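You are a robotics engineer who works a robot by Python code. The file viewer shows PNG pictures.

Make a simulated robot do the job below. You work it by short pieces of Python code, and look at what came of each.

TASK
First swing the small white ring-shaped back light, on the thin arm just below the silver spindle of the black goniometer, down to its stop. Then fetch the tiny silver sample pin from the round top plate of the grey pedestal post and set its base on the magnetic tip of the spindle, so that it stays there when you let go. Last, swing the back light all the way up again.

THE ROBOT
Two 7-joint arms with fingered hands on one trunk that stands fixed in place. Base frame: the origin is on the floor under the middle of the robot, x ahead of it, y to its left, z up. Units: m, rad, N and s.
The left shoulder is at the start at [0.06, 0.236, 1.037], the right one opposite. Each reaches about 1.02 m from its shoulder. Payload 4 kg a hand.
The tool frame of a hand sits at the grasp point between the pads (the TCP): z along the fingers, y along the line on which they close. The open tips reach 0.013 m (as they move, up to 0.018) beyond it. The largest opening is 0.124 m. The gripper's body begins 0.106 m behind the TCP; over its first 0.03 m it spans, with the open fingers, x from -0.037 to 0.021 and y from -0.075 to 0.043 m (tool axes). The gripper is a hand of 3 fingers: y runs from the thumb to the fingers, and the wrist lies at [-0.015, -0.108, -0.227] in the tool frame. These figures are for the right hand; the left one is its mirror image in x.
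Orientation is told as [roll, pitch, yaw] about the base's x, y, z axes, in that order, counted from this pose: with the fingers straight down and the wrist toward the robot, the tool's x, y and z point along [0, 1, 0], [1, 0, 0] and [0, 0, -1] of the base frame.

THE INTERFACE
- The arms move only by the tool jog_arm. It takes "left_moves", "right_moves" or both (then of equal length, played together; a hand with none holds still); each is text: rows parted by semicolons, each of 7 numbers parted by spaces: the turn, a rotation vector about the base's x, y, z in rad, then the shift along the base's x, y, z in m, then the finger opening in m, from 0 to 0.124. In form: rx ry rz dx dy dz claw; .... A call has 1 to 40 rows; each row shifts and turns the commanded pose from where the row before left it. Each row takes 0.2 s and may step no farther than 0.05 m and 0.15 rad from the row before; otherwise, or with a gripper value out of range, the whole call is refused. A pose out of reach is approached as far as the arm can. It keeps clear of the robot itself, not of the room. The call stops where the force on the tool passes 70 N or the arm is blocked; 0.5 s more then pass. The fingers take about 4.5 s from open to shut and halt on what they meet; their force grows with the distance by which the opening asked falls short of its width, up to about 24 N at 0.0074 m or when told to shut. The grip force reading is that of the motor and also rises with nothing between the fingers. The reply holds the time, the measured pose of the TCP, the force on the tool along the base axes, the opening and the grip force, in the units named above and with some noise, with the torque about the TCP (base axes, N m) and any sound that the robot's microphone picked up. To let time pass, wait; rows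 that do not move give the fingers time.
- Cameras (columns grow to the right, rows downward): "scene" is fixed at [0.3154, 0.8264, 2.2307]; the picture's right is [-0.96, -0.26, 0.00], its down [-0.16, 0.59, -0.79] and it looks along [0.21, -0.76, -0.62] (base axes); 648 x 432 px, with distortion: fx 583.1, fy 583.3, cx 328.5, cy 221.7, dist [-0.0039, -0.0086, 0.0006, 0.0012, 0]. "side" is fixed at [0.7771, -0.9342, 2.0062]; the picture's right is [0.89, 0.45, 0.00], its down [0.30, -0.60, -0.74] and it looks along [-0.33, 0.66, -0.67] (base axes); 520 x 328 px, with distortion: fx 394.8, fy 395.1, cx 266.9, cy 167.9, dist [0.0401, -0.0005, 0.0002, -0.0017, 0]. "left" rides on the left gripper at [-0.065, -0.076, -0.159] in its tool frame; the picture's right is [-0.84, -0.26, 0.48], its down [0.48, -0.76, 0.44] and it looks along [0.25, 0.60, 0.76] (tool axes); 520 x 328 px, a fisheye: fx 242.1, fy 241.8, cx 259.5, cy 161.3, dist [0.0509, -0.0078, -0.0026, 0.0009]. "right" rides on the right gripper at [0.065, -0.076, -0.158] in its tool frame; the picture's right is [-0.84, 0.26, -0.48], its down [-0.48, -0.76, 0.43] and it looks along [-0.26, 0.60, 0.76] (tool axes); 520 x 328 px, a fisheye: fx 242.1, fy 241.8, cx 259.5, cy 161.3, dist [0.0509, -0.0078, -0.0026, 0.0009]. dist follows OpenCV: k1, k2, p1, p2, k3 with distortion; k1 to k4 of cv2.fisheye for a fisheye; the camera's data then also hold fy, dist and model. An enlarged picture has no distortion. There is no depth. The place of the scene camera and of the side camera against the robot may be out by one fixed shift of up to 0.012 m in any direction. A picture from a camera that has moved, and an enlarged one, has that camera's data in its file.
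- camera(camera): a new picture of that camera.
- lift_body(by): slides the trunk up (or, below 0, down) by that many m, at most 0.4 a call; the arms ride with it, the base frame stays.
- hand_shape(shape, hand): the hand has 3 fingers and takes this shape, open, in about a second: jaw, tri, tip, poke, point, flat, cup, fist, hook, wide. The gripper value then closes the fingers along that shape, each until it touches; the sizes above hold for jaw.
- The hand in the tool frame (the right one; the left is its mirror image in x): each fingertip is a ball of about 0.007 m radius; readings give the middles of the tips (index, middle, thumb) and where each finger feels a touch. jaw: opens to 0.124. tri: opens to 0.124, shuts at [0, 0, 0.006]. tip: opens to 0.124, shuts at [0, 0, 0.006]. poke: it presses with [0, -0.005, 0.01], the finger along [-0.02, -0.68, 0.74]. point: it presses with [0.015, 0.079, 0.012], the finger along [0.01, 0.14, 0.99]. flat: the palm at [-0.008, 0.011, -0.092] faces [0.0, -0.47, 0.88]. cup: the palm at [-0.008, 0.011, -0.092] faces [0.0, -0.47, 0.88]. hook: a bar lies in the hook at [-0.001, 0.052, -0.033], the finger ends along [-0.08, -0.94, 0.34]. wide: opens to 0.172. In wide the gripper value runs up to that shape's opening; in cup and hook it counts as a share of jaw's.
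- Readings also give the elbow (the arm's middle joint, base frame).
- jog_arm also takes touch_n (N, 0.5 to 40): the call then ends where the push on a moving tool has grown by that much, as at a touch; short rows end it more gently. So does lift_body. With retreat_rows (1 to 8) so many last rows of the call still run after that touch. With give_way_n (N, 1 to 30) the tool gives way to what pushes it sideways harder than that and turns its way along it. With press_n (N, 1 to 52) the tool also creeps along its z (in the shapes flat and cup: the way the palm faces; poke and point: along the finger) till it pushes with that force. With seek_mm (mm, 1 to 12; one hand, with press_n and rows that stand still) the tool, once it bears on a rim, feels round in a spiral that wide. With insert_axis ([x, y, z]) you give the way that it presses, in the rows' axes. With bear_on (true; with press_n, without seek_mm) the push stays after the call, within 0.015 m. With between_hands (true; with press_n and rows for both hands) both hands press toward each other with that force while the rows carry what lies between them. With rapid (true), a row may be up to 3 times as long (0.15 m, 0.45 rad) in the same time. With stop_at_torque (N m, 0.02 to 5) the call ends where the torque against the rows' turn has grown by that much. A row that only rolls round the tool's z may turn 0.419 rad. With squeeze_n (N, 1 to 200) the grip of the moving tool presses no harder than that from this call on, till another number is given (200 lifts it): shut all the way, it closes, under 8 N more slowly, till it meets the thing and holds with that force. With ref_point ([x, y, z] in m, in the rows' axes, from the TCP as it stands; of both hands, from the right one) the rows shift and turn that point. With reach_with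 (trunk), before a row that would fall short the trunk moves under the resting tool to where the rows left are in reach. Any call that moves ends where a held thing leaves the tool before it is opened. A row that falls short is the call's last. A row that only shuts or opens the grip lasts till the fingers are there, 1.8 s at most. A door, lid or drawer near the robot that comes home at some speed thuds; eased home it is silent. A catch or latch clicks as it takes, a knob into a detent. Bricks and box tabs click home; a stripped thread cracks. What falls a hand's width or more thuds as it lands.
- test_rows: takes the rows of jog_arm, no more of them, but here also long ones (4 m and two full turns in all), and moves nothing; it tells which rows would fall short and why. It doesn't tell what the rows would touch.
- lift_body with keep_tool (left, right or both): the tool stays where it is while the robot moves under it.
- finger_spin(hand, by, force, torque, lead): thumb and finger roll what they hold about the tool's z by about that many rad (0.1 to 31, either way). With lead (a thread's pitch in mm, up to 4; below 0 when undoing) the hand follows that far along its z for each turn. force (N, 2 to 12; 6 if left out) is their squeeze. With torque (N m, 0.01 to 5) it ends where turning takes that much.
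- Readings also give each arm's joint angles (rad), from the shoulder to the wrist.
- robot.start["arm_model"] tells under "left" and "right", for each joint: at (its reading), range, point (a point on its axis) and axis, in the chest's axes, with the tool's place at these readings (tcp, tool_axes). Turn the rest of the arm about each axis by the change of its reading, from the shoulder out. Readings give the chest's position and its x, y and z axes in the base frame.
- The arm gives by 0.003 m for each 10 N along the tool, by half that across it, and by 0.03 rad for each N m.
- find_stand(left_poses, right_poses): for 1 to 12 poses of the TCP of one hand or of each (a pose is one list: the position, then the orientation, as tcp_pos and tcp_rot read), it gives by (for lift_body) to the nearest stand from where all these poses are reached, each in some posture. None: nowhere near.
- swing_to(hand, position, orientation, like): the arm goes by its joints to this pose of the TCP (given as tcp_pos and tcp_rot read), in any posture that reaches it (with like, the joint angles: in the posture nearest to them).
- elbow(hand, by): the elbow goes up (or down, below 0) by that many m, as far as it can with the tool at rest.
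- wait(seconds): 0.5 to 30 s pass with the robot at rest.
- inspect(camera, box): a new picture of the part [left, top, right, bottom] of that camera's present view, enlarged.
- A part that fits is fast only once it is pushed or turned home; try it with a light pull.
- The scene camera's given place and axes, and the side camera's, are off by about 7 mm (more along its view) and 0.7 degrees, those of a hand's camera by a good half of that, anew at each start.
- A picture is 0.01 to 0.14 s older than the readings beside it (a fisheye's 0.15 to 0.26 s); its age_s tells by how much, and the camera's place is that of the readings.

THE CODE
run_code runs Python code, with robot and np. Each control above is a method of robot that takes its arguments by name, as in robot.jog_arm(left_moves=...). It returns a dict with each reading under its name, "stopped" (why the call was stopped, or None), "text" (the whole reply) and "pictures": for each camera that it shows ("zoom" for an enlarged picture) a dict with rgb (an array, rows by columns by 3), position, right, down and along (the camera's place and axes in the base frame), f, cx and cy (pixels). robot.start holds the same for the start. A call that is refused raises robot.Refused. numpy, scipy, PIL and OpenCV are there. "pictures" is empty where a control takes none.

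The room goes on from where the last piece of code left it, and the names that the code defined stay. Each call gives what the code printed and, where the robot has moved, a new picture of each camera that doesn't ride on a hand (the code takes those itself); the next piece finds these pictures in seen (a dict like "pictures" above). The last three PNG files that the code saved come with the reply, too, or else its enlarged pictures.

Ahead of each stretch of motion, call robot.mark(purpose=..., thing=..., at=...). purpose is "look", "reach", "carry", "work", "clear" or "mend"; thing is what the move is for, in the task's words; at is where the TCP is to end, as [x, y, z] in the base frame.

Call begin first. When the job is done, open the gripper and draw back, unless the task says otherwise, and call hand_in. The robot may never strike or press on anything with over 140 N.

Request:
begin()

```text
The code runs in /workdir/runs/start0.
t: 0.0
left_tcp_pos: [0.4953, 0.1597, 1.4932]
left_tcp_rot: [0.001, -0.001, 0.001]
left_contact_force: [-0.2, 0.1, 0.8]
left_moment: [-0.02, 0.01, -0.03]
left_finger_gap: 0.1234
left_grip_force: 0.1
left_shape: jaw
left_fingertips: [[-0.0079, 0.0695, 0.005], [0.0083, 0.0684, 0.0053], [-0.0002, -0.0691, 0.002]]
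left_joint angles: [-0.665, 0.337, 0.131, 0.574, -0.744, 1.836, 0.314]
left_elbow: [0.187, 0.2591, 1.4122]
right_tcp_pos: [0.3529, -0.2666, 1.5291]
right_tcp_rot: [0.003, -0.001, -0.001]
right_contact_force: [-0.1, 0.3, -1.1]
right_moment: [0.01, 0.0, 0.03]
right_finger_gap: 0.1239
right_grip_force: 0.1
right_shape: jaw
right_fingertips: [[0.0082, 0.0698, 0.0047], [-0.0087, 0.0692, 0.0043], [0.0001, -0.0691, 0.0019]]
right_joint angles: [0.201, 0.021, 1.086, 0.763, -0.798, 1.993, 0.283]
right_elbow: [0.0917, -0.3443, 1.4175]
trunk travel left (down, up): [-0.4, 0.19]
chest position: [0.0024, -0.0009, 1.0367]
chest axes: [[1.0, 0.0002, -0.001], [-0.0002, 1.0, 0.0003], [0.001, -0.0003, 1.0]]
at 0 s; pictures: scene, side
```

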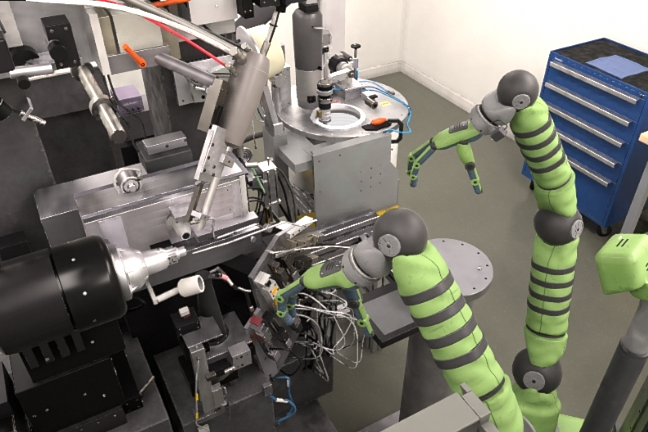

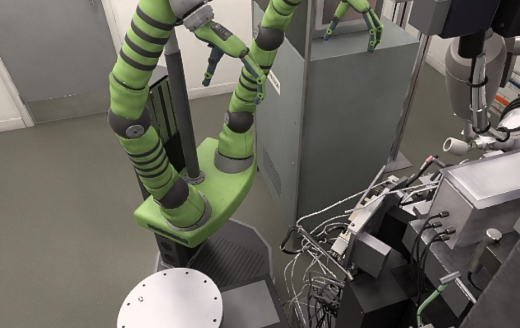

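```python
from PIL import Image
import cv2
print(robot.start.keys())
print(robot.start['arm_model'])
for k,p in robot.start['pictures'].items():
    print(k,{a:b for a,b in p.items() if a!='rgb'})
z1=robot.inspect(camera='scene',box=[110,215,260,315])
z2=robot.inspect(camera='side',box=[420,110,520,180])
z3=robot.inspect(camera='side',box=[110,260,230,328])
print(z1['text'])
print({a:b for a,b in z1['pictures']['zoom'].items() if a!='rgb'}, z1['pictures']['zoom']['rgb'].shape)
```

```text
dict_keys(['stopped', 'text', 't', 'left_tcp_pos', 'left_tcp_rot', 'left_contact_force', 'left_moment', 'left_finger_gap', 'left_grip_force', 'left_shape', 'left_fingertips', 'left_joint angles', 'left_elbow', 'right_tcp_pos', 'right_tcp_rot', 'right_contact_force', 'right_moment', 'right_finger_gap', 'right_grip_force', 'right_shape', 'right_fingertips', 'right_joint angles', 'right_elbow', 'trunk travel left (down, up)', 'chest position', 'chest axes', 'pictures', 'arm_model'])
{'left': {'at': [-0.66584, 0.33737, 0.13142, 0.57456, -0.74438, 1.83609, 0.31433], 'range': [[-2.25147, 2.25147], [-1.46608, 2.05949], [-2.56563, 2.56563], [0.03491, 2.56563], [-2.86234, 2.86234], [-2.00713, 2.00713], [-3.00197, 3.00197]], 'point': [[0.0591, 0.1769, -0.1614], [0.0589, 0.2359, 0.0003], [0.0898, 0.2517, 0.1144], [0.1877, 0.2588, 0.3778], [0.2398, 0.251, 0.4913], [0.3847, 0.1757, 0.684], [0.427, 0.1757, 0.6282]], 'axis': [[-0.001, 0.3432, 0.9393], [0.618, 0.7386, -0.2693], [-0.2593, -0.1318, -0.9568], [0.71, 0.6456, -0.2814], [-0.5735, 0.2982, -0.763], [0.2454, 0.9512, 0.1873], [-0.6039, -0.0012, 0.7971]], 'slides': [False, False, False, False, False, False, False], 'tcp': [0.4929, 0.1608, 0.4576], 'tool_axes': [[-0.0012, 1.0, 0.0006], [1.0, 0.0012, 0.0026], [0.0026, 0.0006, -1.0]]}, 'right': {'at':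 [0.20071, 0.02025, 1.08542, 0.76323, -0.79692, 1.99334, 0.28362], 'range': [[-2.25147, 2.25147], [-1.46608, 2.05949], [-2.56563, 2.56563], [0.03491, 2.56563], [-2.86234, 2.86234], [-2.00713, 2.00713], [-3.00197, 3.00197]], 'point': [[0.0591, -0.1763, -0.1612], [0.0589, -0.2353, 0.0004], [0.0612, -0.2766, 0.1123], [0.0913, -0.3443, 0.3834], [0.1275, -0.3441, 0.5032], [0.2415, -0.2798, 0.7193], [0.2837, -0.2798, 0.6634]], 'axis': [[0.001, 0.3426, -0.9395], [0.199, 0.9206, 0.3359], [0.0189, -0.3463, 0.9379], [-0.7738, 0.589, 0.2331], [0.4514, 0.2545, 0.8553], [-0.2229, 0.9602, -0.1682], [0.603, 0.0002, -0.7978]], 'slides': [False, False, False, False, False, False, False], 'tcp': [0.3494, -0.2647, 0.4927], 'tool_axes': [[0.0003, 1.0, 0.0005], [1.0, -0.0003, 0.0014], [0.0014, 0.0005, -1.0]]}}
scene {'position': array([0.3154, 0.8264, 2.2307]), 'right': array([-0.9647, -0.2633,  0.    ]), 'down': array([-0.1619,  0.5934, -0.7885]), 'along': array([ 0.2076, -0.7607, -0.6151]), 'f': 583.1, 'cx': 328.5, 'cy': 221.7, 'fy': 583.3, 'dist': array([-0.0039, -0.0086,  0.0006,  0.0012,  0.    ]), 'model': 'radial', 'age_s': 0.135}
right {'position': array([ 0.2784, -0.2007,  1.6865]), 'right': array([ 0.2558, -0.8385,  0.4811]), 'down': array([-0.7597, -0.4822, -0.4363]), 'along': array([ 0.5978, -0.254 , -0.7603]), 'f': 242.1, 'cx': 259.5, 'cy': 161.3, 'fy': 241.8, 'dist': array([ 0.0509, -0.0078, -0.0026,  0.0009]), 'model': 'fisheye', 'age_s': 0.175}
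left {'position': array([0.4207, 0.0957, 1.6521]), 'right': array([-0.2555, -0.8377, -0.4827]), 'down': array([-0.7611,  0.4821, -0.4339]), 'along': array([ 0.5961,  0.2565, -0.7608]), 'f': 242.1, 'cx': 259.5, 'cy': 161.3, 'fy': 241.8, 'dist': array([ 0.0509, -0.0078, -0.0026,  0.0009]), 'model': 'fisheye', 'age_s': 0.175}
side {'position': array([ 0.7771, -0.9342,  2.0062]), 'right': array([0.8928, 0.4504, 0.    ]), 'down': array([ 0.302 , -0.5987, -0.7419]), 'along': array([-0.3341,  0.6624, -0.6705]), 'f': 394.8, 'cx': 266.9, 'cy': 167.9, 'fy': 395.1, 'dist': array([ 0.0401, -0.0005,  0.0002, -0.0017,  0.    ]), 'model': 'radial', 'age_s': 0.129}
4.31 times; it has an f, cx and cy of its own
{'position': array([0.3154, 0.8264, 2.2307]), 'right': array([-0.9647, -0.2633,  0.    ]), 'down': array([-0.1619,  0.5934, -0.7885]), 'along': array([ 0.2076, -0.7607, -0.6151]), 'f': 2510.6, 'cx': 942.8, 'cy': 31.6, 'age_s': 0.135} (436, 648, 3)
at 0 s; pictures: 002_zoom.png, 003_zoom.png, 004_zoom.png
```

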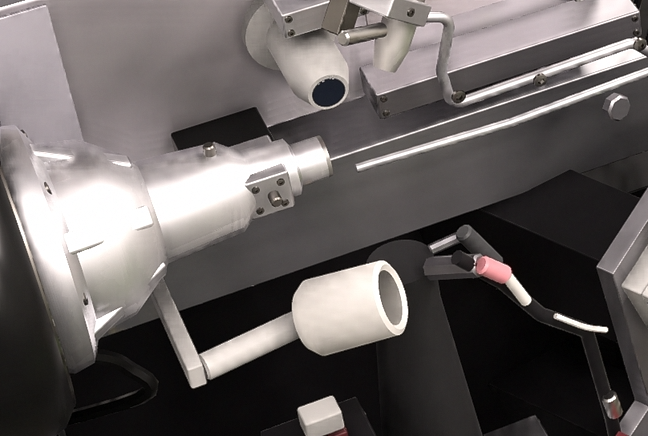

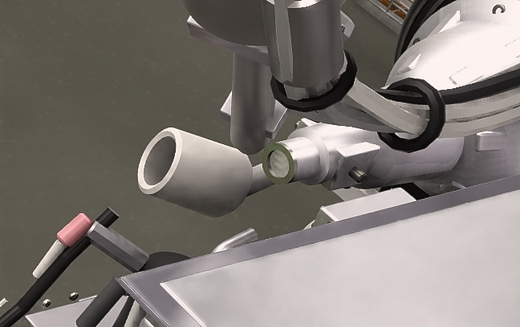

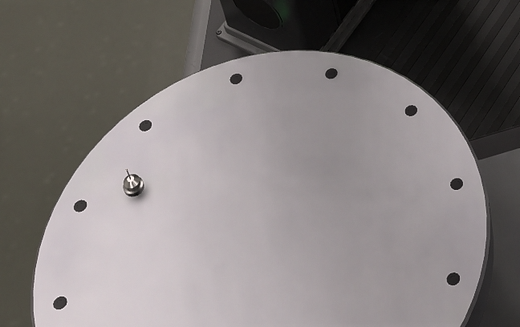

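```python
def save(p,name,scale=1):
    im=Image.fromarray(p['rgb'] if isinstance(p,dict) else p)
    if scale!=1: im=im.resize((int(im.width*scale),int(im.height*scale)),Image.LANCZOS)
    im.save(name)
def insp(cam,box):
    return robot.inspect(camera=cam,box=[int(round(b)) for b in box])['pictures']['zoom']
S0=robot.start['pictures']
save(S0['scene'],'a.png',2); save(S0['left'],'b.png',2); save(S0['right'],'c.png',2)
```

```text
at 0 s; pictures: a.png, b.png, c.png
```

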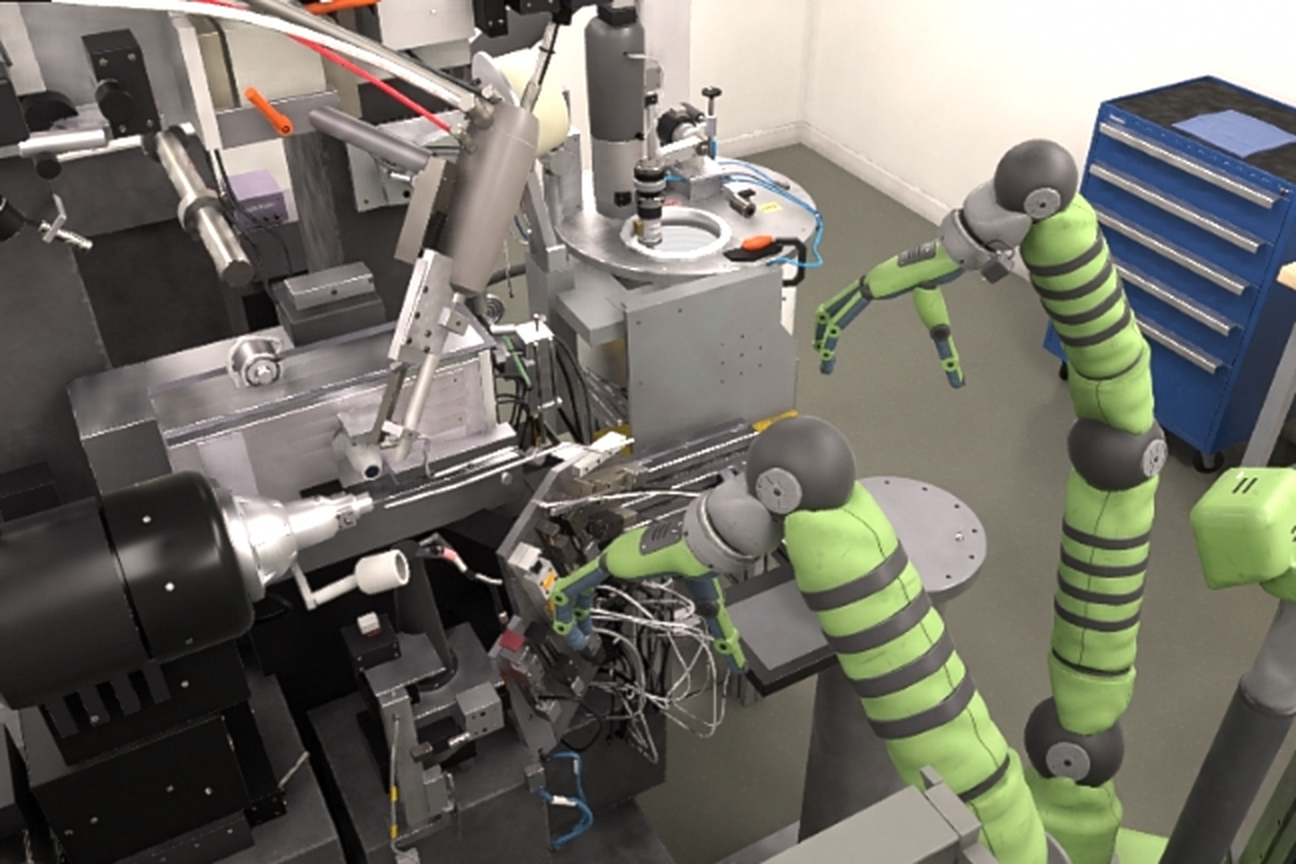

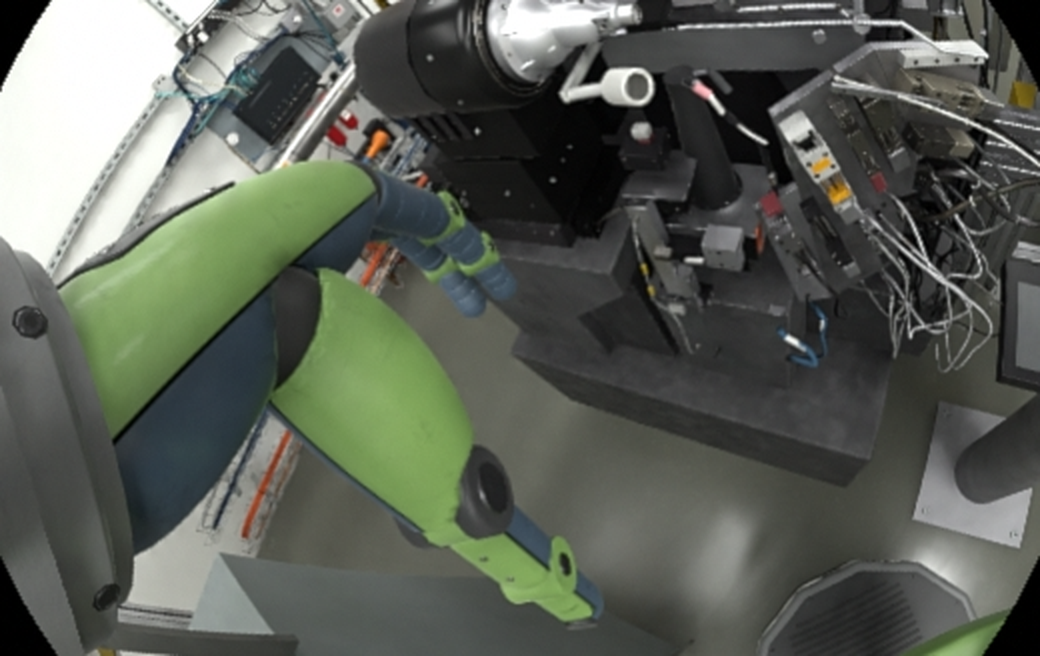

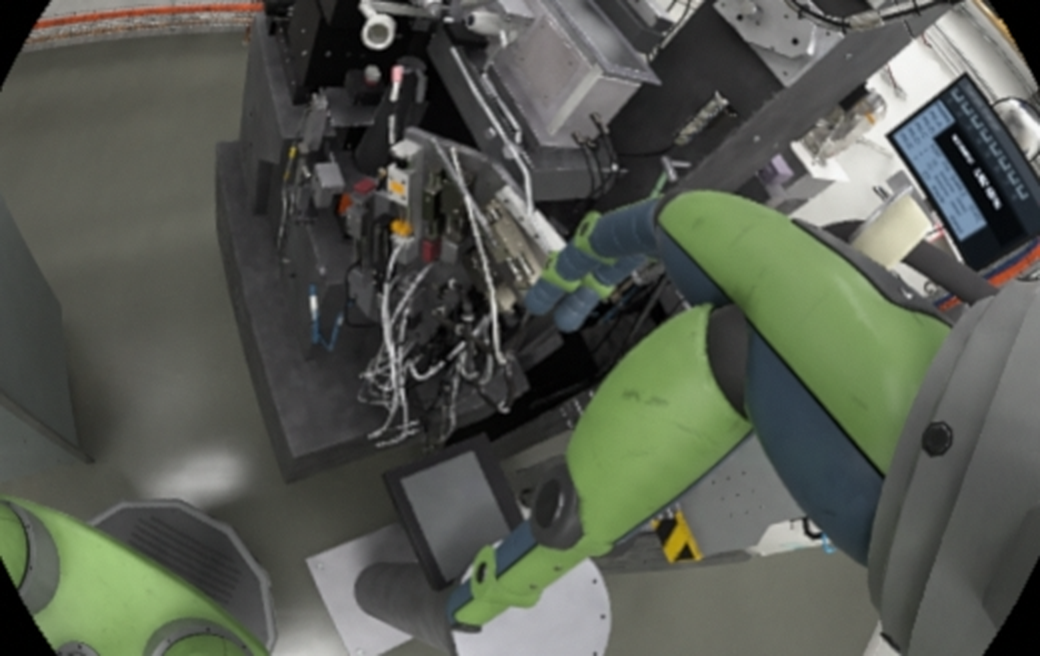

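```python
zp1=insp('scene',[440,240,500,280])
zp2=insp('side',[126,290,156,309])
save(zp1,'a.png');save(zp2,'b.png');save(S0['side'],'c.png',2)
```

```text
at 0 s; pictures: a.png, b.png, c.png
```

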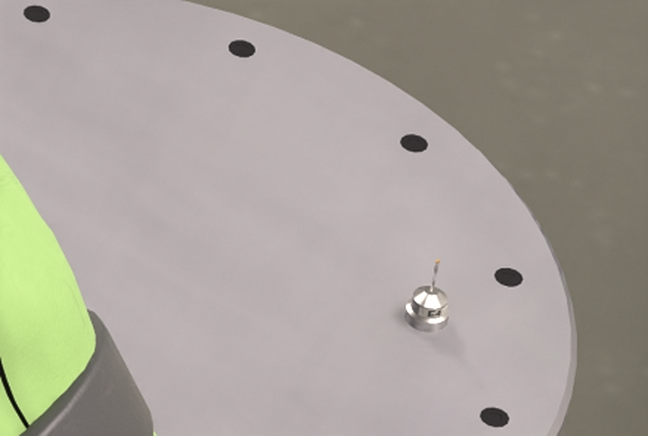

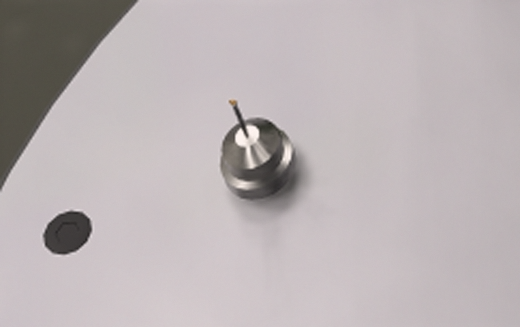

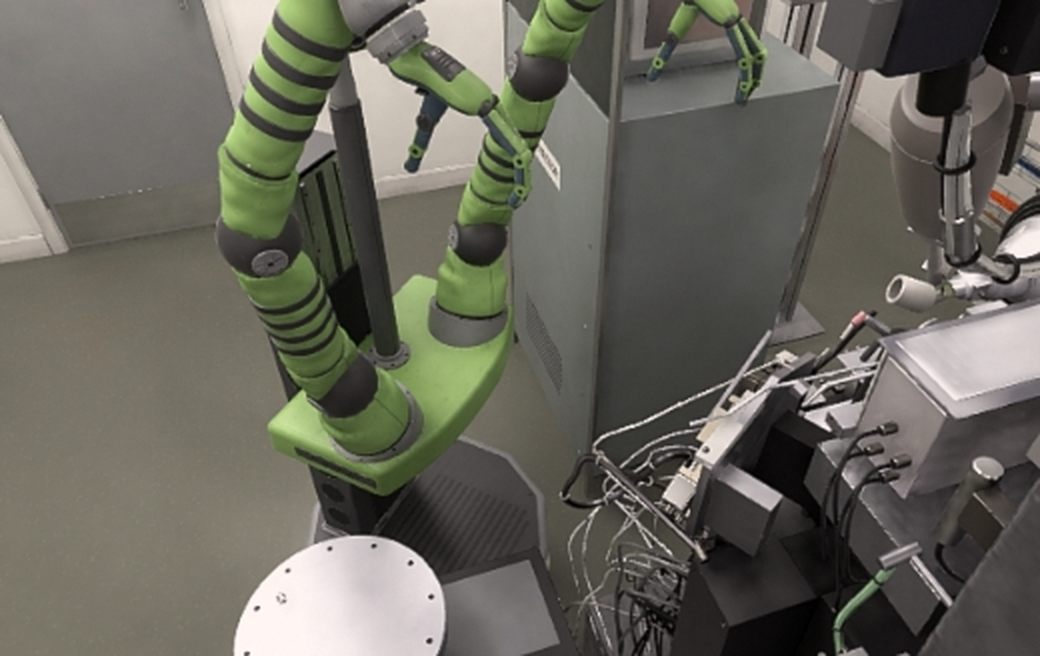

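```python
from scipy.spatial.transform import Rotation as Rot
from scipy.optimize import least_squares
np.set_printoptions(precision=4,suppress=True,linewidth=150)
def camR(p): return np.stack([p['right'],p['down'],p['along']],1)
def ray(p,u,v):
    K=np.array([[p['f'],0,p['cx']],[0,p.get('fy',p['f']),p['cy']],[0,0,1.]])
    pt=np.array([[[u,v]]],float)
    m=p.get('model')
    if m=='fisheye': x,y=cv2.fisheye.undistortPoints(pt,K,np.array(p['dist'],float))[0,0]
    elif m=='radial': x,y=cv2.undistortPoints(pt,K,np.array(p['dist'],float))[0,0]
    else: x,y=(u-p['cx'])/p['f'],(v-p['cy'])/p['f']
    d=camR(p)@np.array([x,y,1.]);return np.array(p['position'],float),d/np.linalg.norm(d)
def proj(p,X):
    X=np.atleast_2d(np.array(X,float));c=(X-p['position'])@camR(p)
    m=p.get('model');fy=p.get('fy',p['f'])
    if m=='fisheye':
        r=np.hypot(c[:,0],c[:,1]);th=np.arctan2(r,c[:,2]);k=p['dist']
        td=th*(1+k[0]*th**2+k[1]*th**4+k[2]*th**6+k[3]*th**8);x=c[:,0]/r*td;y=c[:,1]/r*td
    else:
        x=c[:,0]/c[:,2];y=c[:,1]/c[:,2]
        if m=='radial':
            k=p['dist'];r2=x*x+y*y;s=1+k[0]*r2+k[1]*r2**2
            x,y=x*s+2*k[2]*x*y+k[3]*(r2+2*x*x),y*s+k[2]*(r2+2*y*y)+2*k[3]*x*y
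    return np.stack([x*p['f']+p['cx'],y*fy+p['cy']],1).squeeze()
def tri(*rays):
    A=np.zeros((3,3));b=np.zeros(3)
    for o,d in rays:
        M=np.eye(3)-np.outer(d,d);A+=M;b+=M@o
    X=np.linalg.solve(A,b)
    return X,np.array([np.linalg.norm(np.cross(X-o,d)) for o,d in rays])
Z1=z1['pictures']['zoom'];Z2=z2['pictures']['zoom'];Z3=z3['pictures']['zoom']
print('pin tip',tri(ray(zp1,437,262),ray(zp2,233,103)))
print('pin cone top',tri(ray(zp1,432,291),ray(zp2,247,136)))
print('spindle',tri(ray(Z1,327,157),ray(Z2,278,163)))
print('light',tri(ray(Z1,393,298),ray(Z2,158,162)))
zl=insp('left',[255,0,365,70]); zr=insp('right',[160,0,260,63])
print({a:b for a,b in zl.items() if a!='rgb'})
save(zl,'a.png',2);save(zr,'b.png',2)
```

```text
pin tip (array([ 0.2149, -0.5818,  1.0274]), array([0.0015, 0.0015]))
pin cone top (array([ 0.2147, -0.5818,  1.0162]), array([0.0013, 0.0013]))
spindle (array([ 0.8808, -0.0285,  1.3926]), array([0.0059, 0.0059]))
light (array([0.8298, 0.0143, 1.3447]), array([0.0045, 0.0045]))
{'position': array([0.4207, 0.0957, 1.6521]), 'right': array([-0.2555, -0.8377, -0.4827]), 'down': array([-0.7611,  0.4821, -0.4339]), 'along': array([ 0.5961,  0.2565, -0.7608]), 'f': 933.1, 'cx': 19.6, 'cy': 826.7, 'age_s': 0.175}
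at 0 s; pictures: a.png, b.png
```

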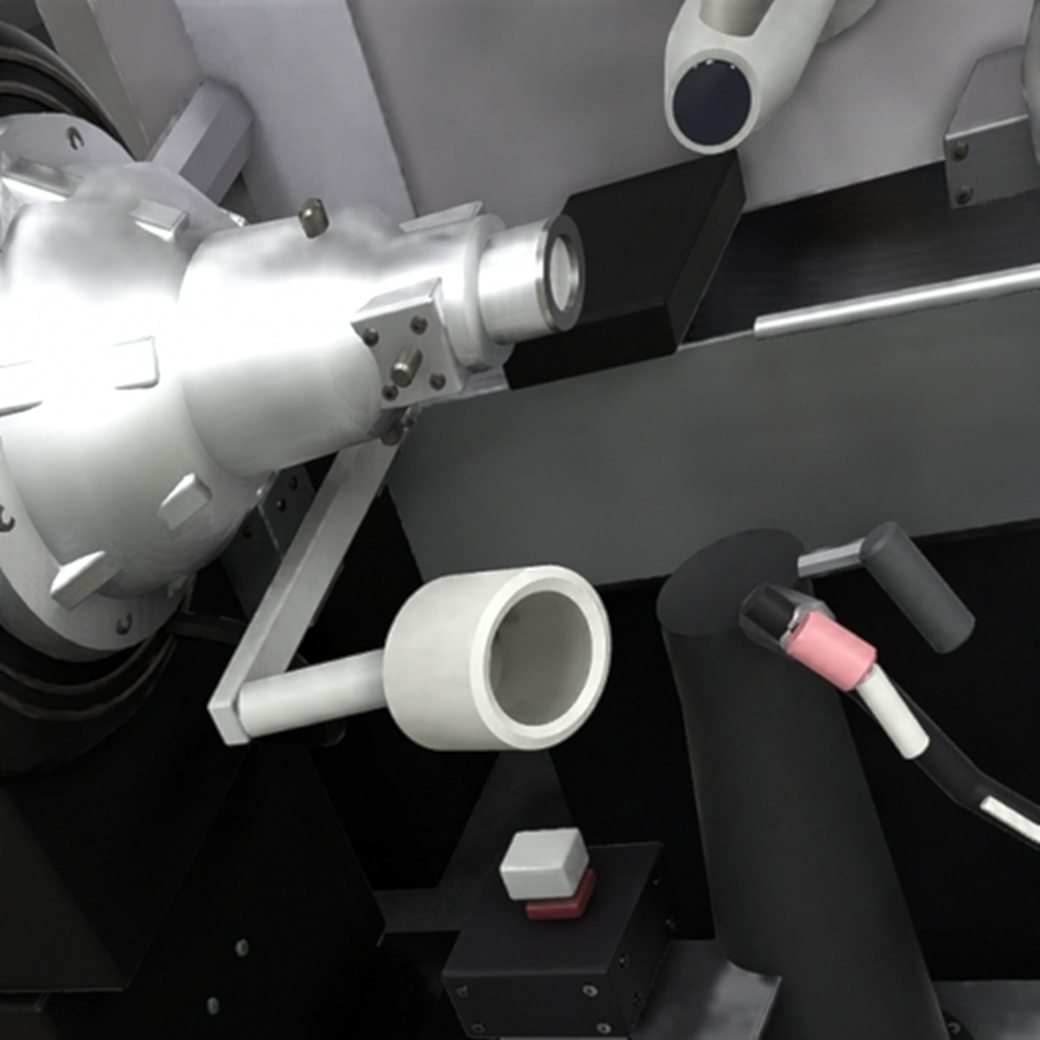

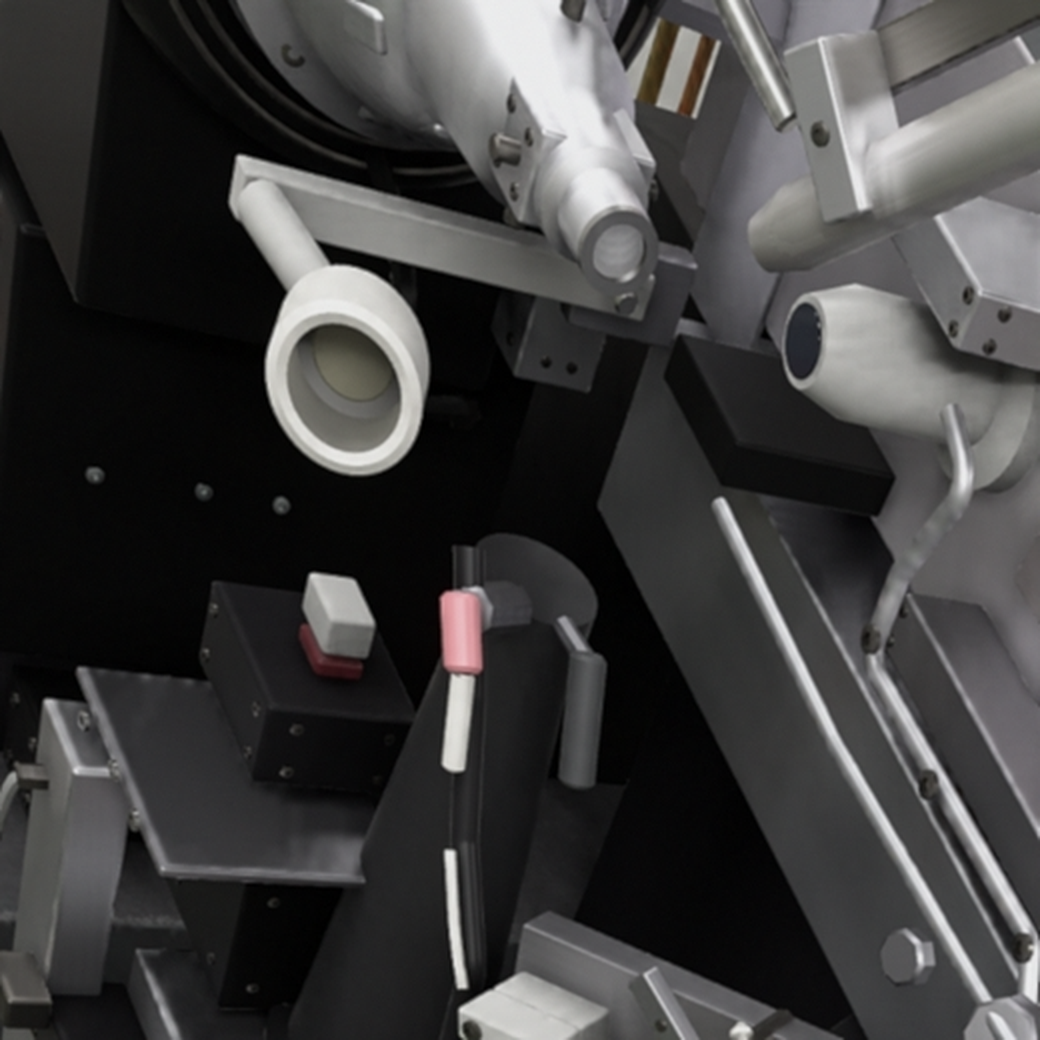

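```python
from PIL import ImageDraw
def grid(p,name,scale=2,step=50,marks=None):
    im=Image.fromarray(p['rgb']);im=im.resize((int(im.width*scale),int(im.height*scale)),Image.BICUBIC)
    d=ImageDraw.Draw(im)
    for x in range(0,im.width,int(step*scale)):
        d.line([(x,0),(x,6)],fill=(255,255,0));d.text((x+2,6),str(x),fill=(255,255,0))
    for y in range(0,im.height,int(step*scale)):
        d.line([(0,y),(6,y)],fill=(255,255,0));d.text((8,y),str(y),fill=(255,255,0))
    if marks is not None:
        for m in np.atleast_2d(marks):
            x,y=(m+0.5)*scale-0.5;d.ellipse([x-1.5,y-1.5,x+1.5,y+1.5],fill=(255,0,0))
    im.save(name)
zs=insp('scene',[135,215,250,310]); zd=insp('side',[420,120,510,180])
grid(zs,'a.png');grid(zd,'b.png')
zs2=insp('scene',[120,180,330,400]);grid(zs2,'c.png')
```

```text
at 0 s; pictures: a.png, b.png, c.png
```

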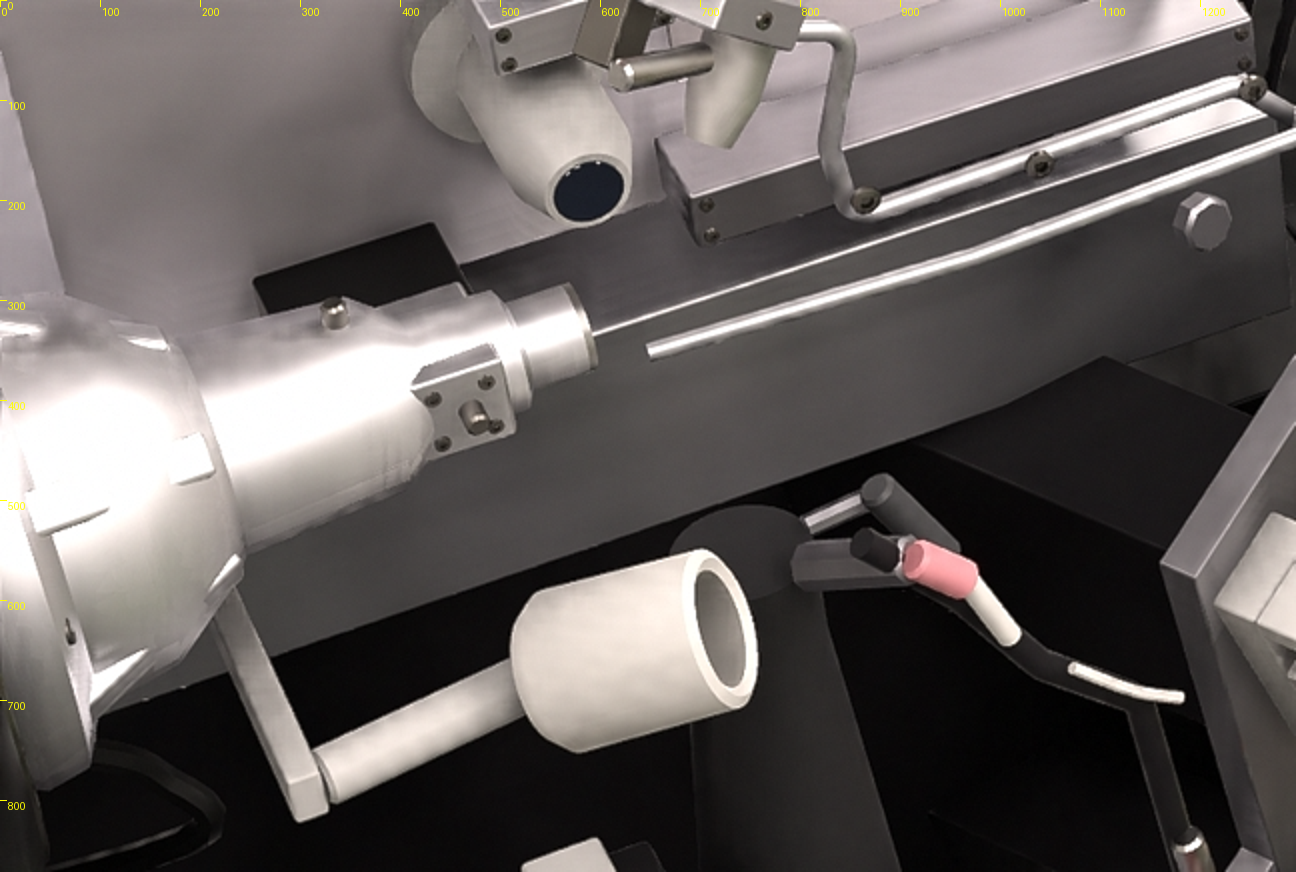

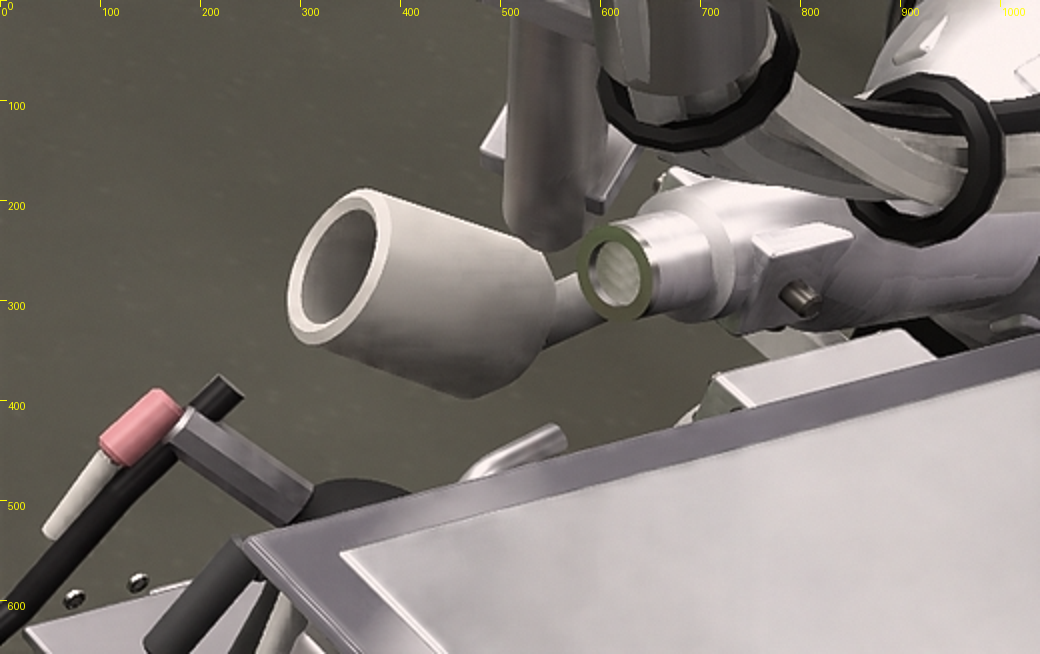

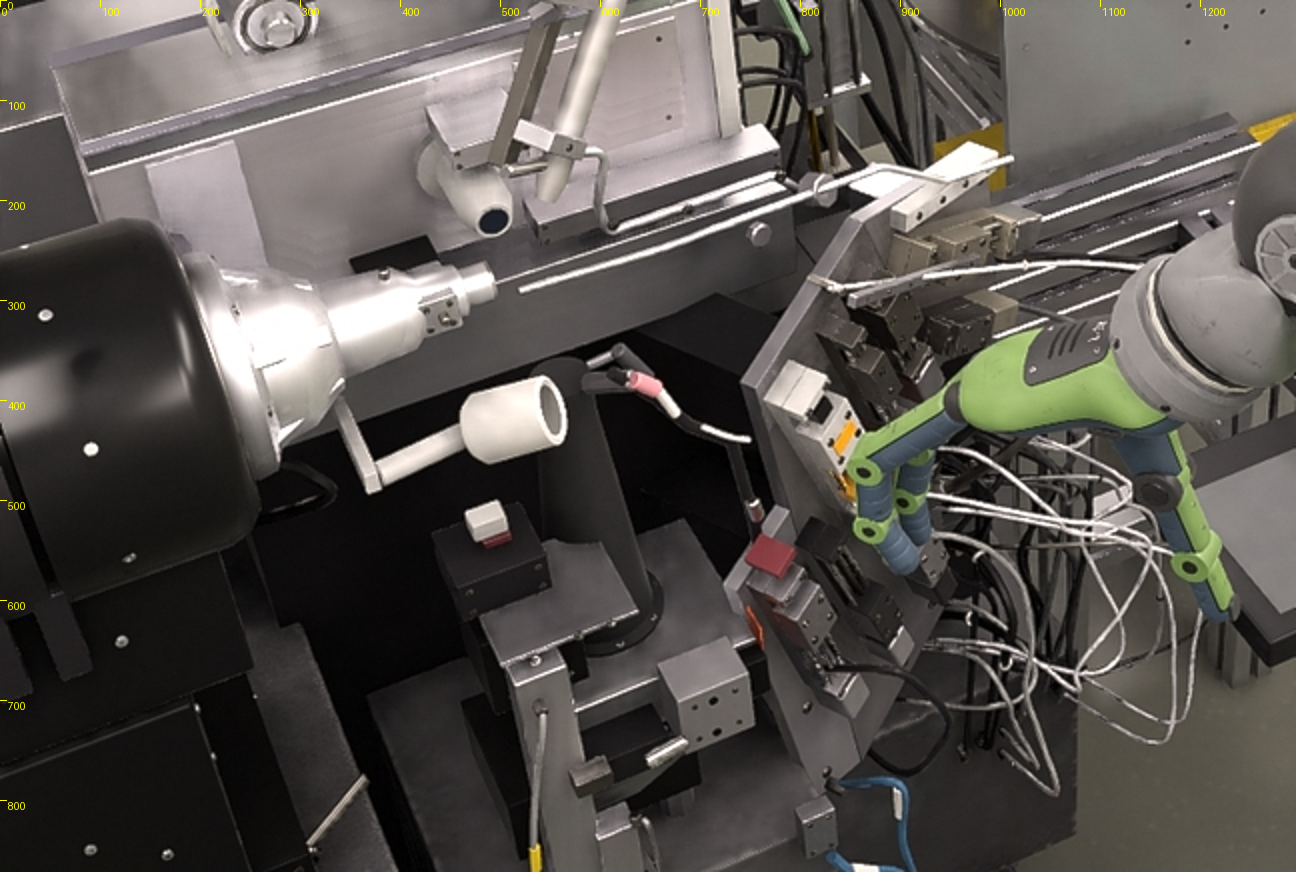

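```python
R0=np.array([[0,1,0],[1,0,0],[0,0,-1.]]).T
def toolR(rpy): return Rot.from_euler('xyz',rpy).as_matrix()@R0
def rpy_of(R): return Rot.from_matrix(R@R0.T).as_euler('xyz')
def tips(st,h): return np.array(st[h+'_tcp_pos'])+np.array(st[h+'_fingertips'])@toolR(st[h+'_tcp_rot']).T
st=robot.start
FZ={}
ims=[]
for cam in ['scene','side']:
    row=[]
    for h in ['left','right']:
        T=tips(st,h)
        for nm,X in [('f',T[:2]),('t',T[2:])]:
            c=proj(S0[cam],X.mean(0))
            w=24 if cam=='scene' else 22
            z=insp(cam,[c[0]-w,c[1]-w*0.64,c[0]+w,c[1]+w*0.64]);FZ[cam,h,nm]=z
            im=z['rgb'].copy()
            for m in np.atleast_2d(proj(z,X)):
                r=0.007*z['f']/((X.mean(0)-z['position'])@z['along'])
                cv2.circle(im,(int(round(m[0])),int(round(m[1]))),int(r),(255,0,0),1)
            print(cam,h,nm,proj(z,X),im.shape)
            row.append(im)
    ims.append(np.vstack([np.hstack(row[:2]),np.hstack(row[2:])]))
save(ims[0],'a.png');save(ims[1],'b.png')
```

```text
scene left f [[344.991  175.6276]
 [314.1689 267.4351]] (436, 648, 3)
scene left t [326.6427 219.1215] (436, 648, 3)
scene right f [[315.2101 241.8482]
 [335.0775 185.9974]] (436, 648, 3)
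scene right t [325.6493 219.7194] (436, 648, 3)
side left f [[252.6472 176.4855]
 [265.6089 150.9638]] (327, 520, 3)
side left t [256.8143 167.1473] (327, 520, 3)
side right f [[277.9949 143.165 ]
 [234.0718 183.9787]] (327, 520, 3)
side right t [263.0144 167.6046] (327, 520, 3)
at 0 s; pictures: a.png, b.png
```

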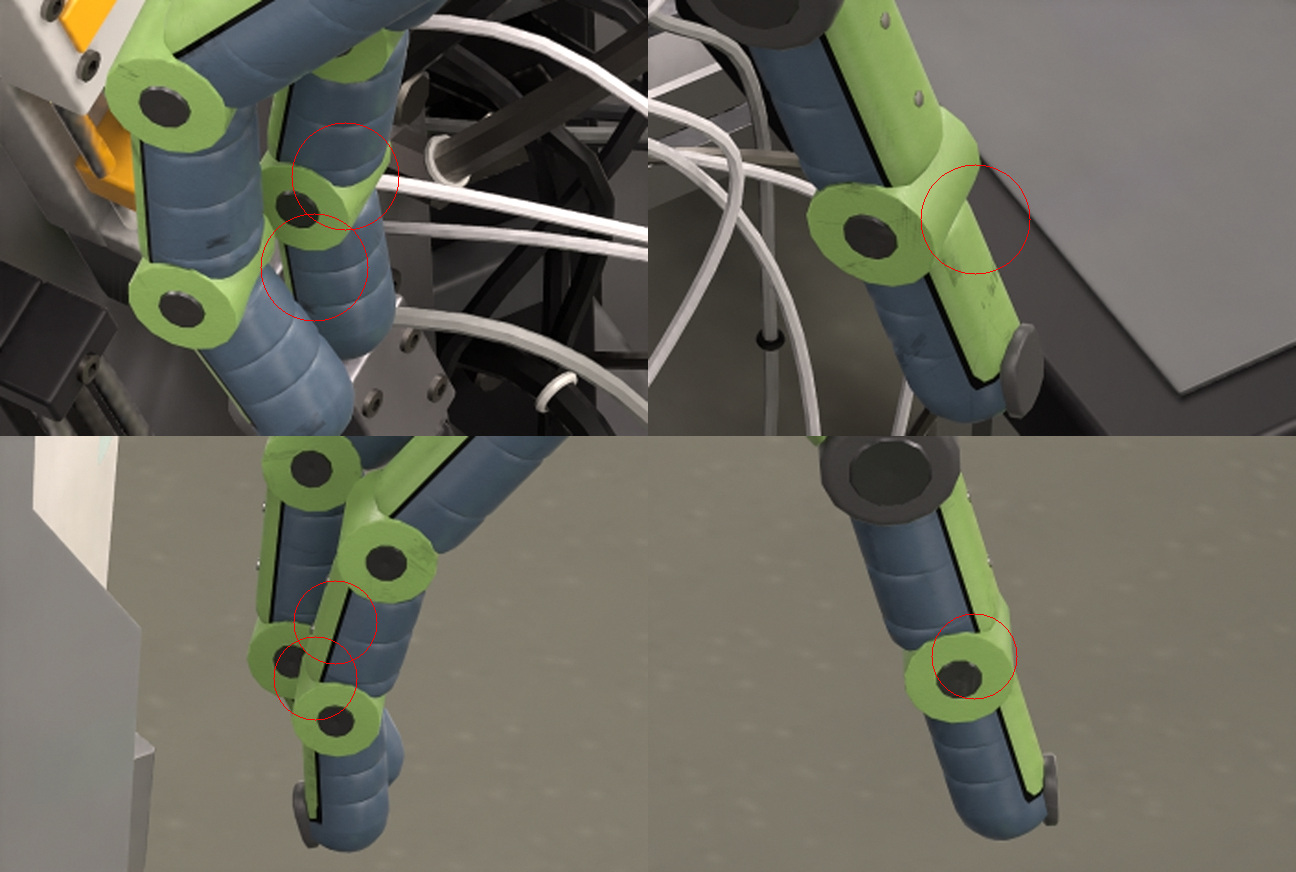

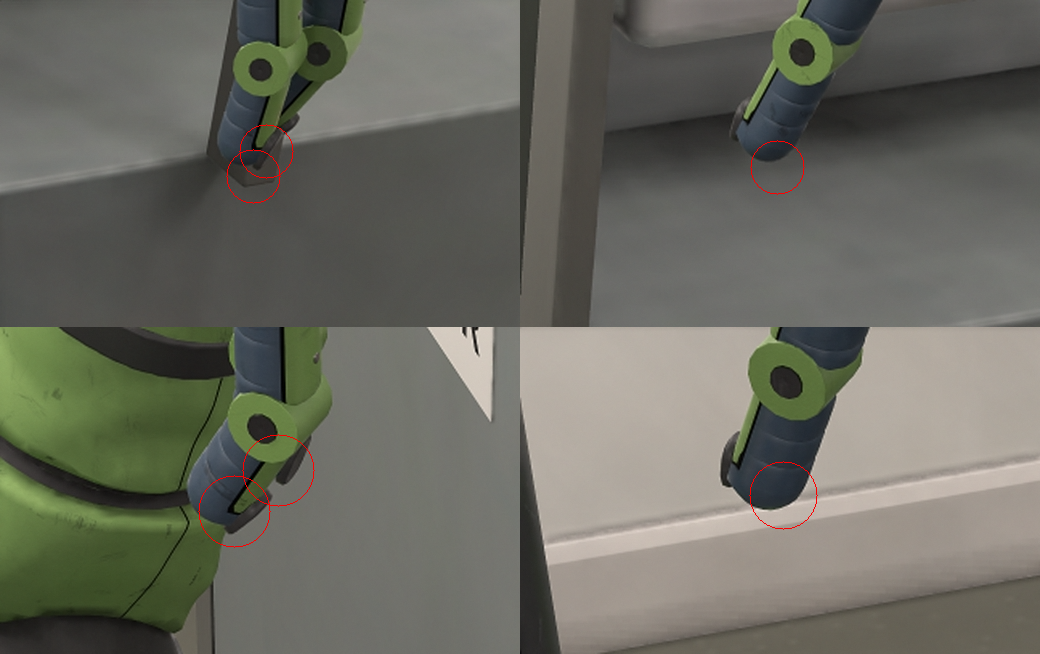

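```python
row=[]
for h in ['left','right']:
    T=tips(st,h)
    for nm,X in [('f',T[:2]),('t',T[2:])]:
        c=proj(S0[h],X.mean(0));w=40
        z=insp(h,[c[0]-w,c[1]-w,c[0]+w,min(328,c[1]+w)]);FZ[h,h,nm]=z
        im=z['rgb'].copy()
        for m,x in zip(np.atleast_2d(proj(z,X)),X):
            d=x-z['position'];d/=np.linalg.norm(d);a=np.cross(d,[0,0,1]);a/=np.linalg.norm(a);b=np.cross(d,a)
            P=proj(z,[x+0.007*(a*np.cos(t)+b*np.sin(t)) for t in np.linspace(0,6.283,40)])
            cv2.polylines(im,[np.round(P).astype(np.int32)],True,(255,0,0),1)
        print(h,nm,proj(z,X),im.shape)
        row.append(im)
save(np.vstack([np.hstack(row[:2]),np.hstack(row[2:])]),'a.png')
zps=insp('scene',[420,232,500,305]);grid(zps,'b.png')
zpr=insp('right',[185,210,315,328]);grid(zpr,'c.png')
```

```text
left f [[309.1352 229.5041]
 [221.2558 289.8386]] (520, 520, 3)
left t [246.1167 303.2872] (520, 520, 3)
right f [[208.5355 232.0618]
 [303.166  290.2628]] (520, 520, 3)
right t [271.0617 311.7369] (520, 520, 3)
at 0 s; pictures: a.png, b.png, c.png
```

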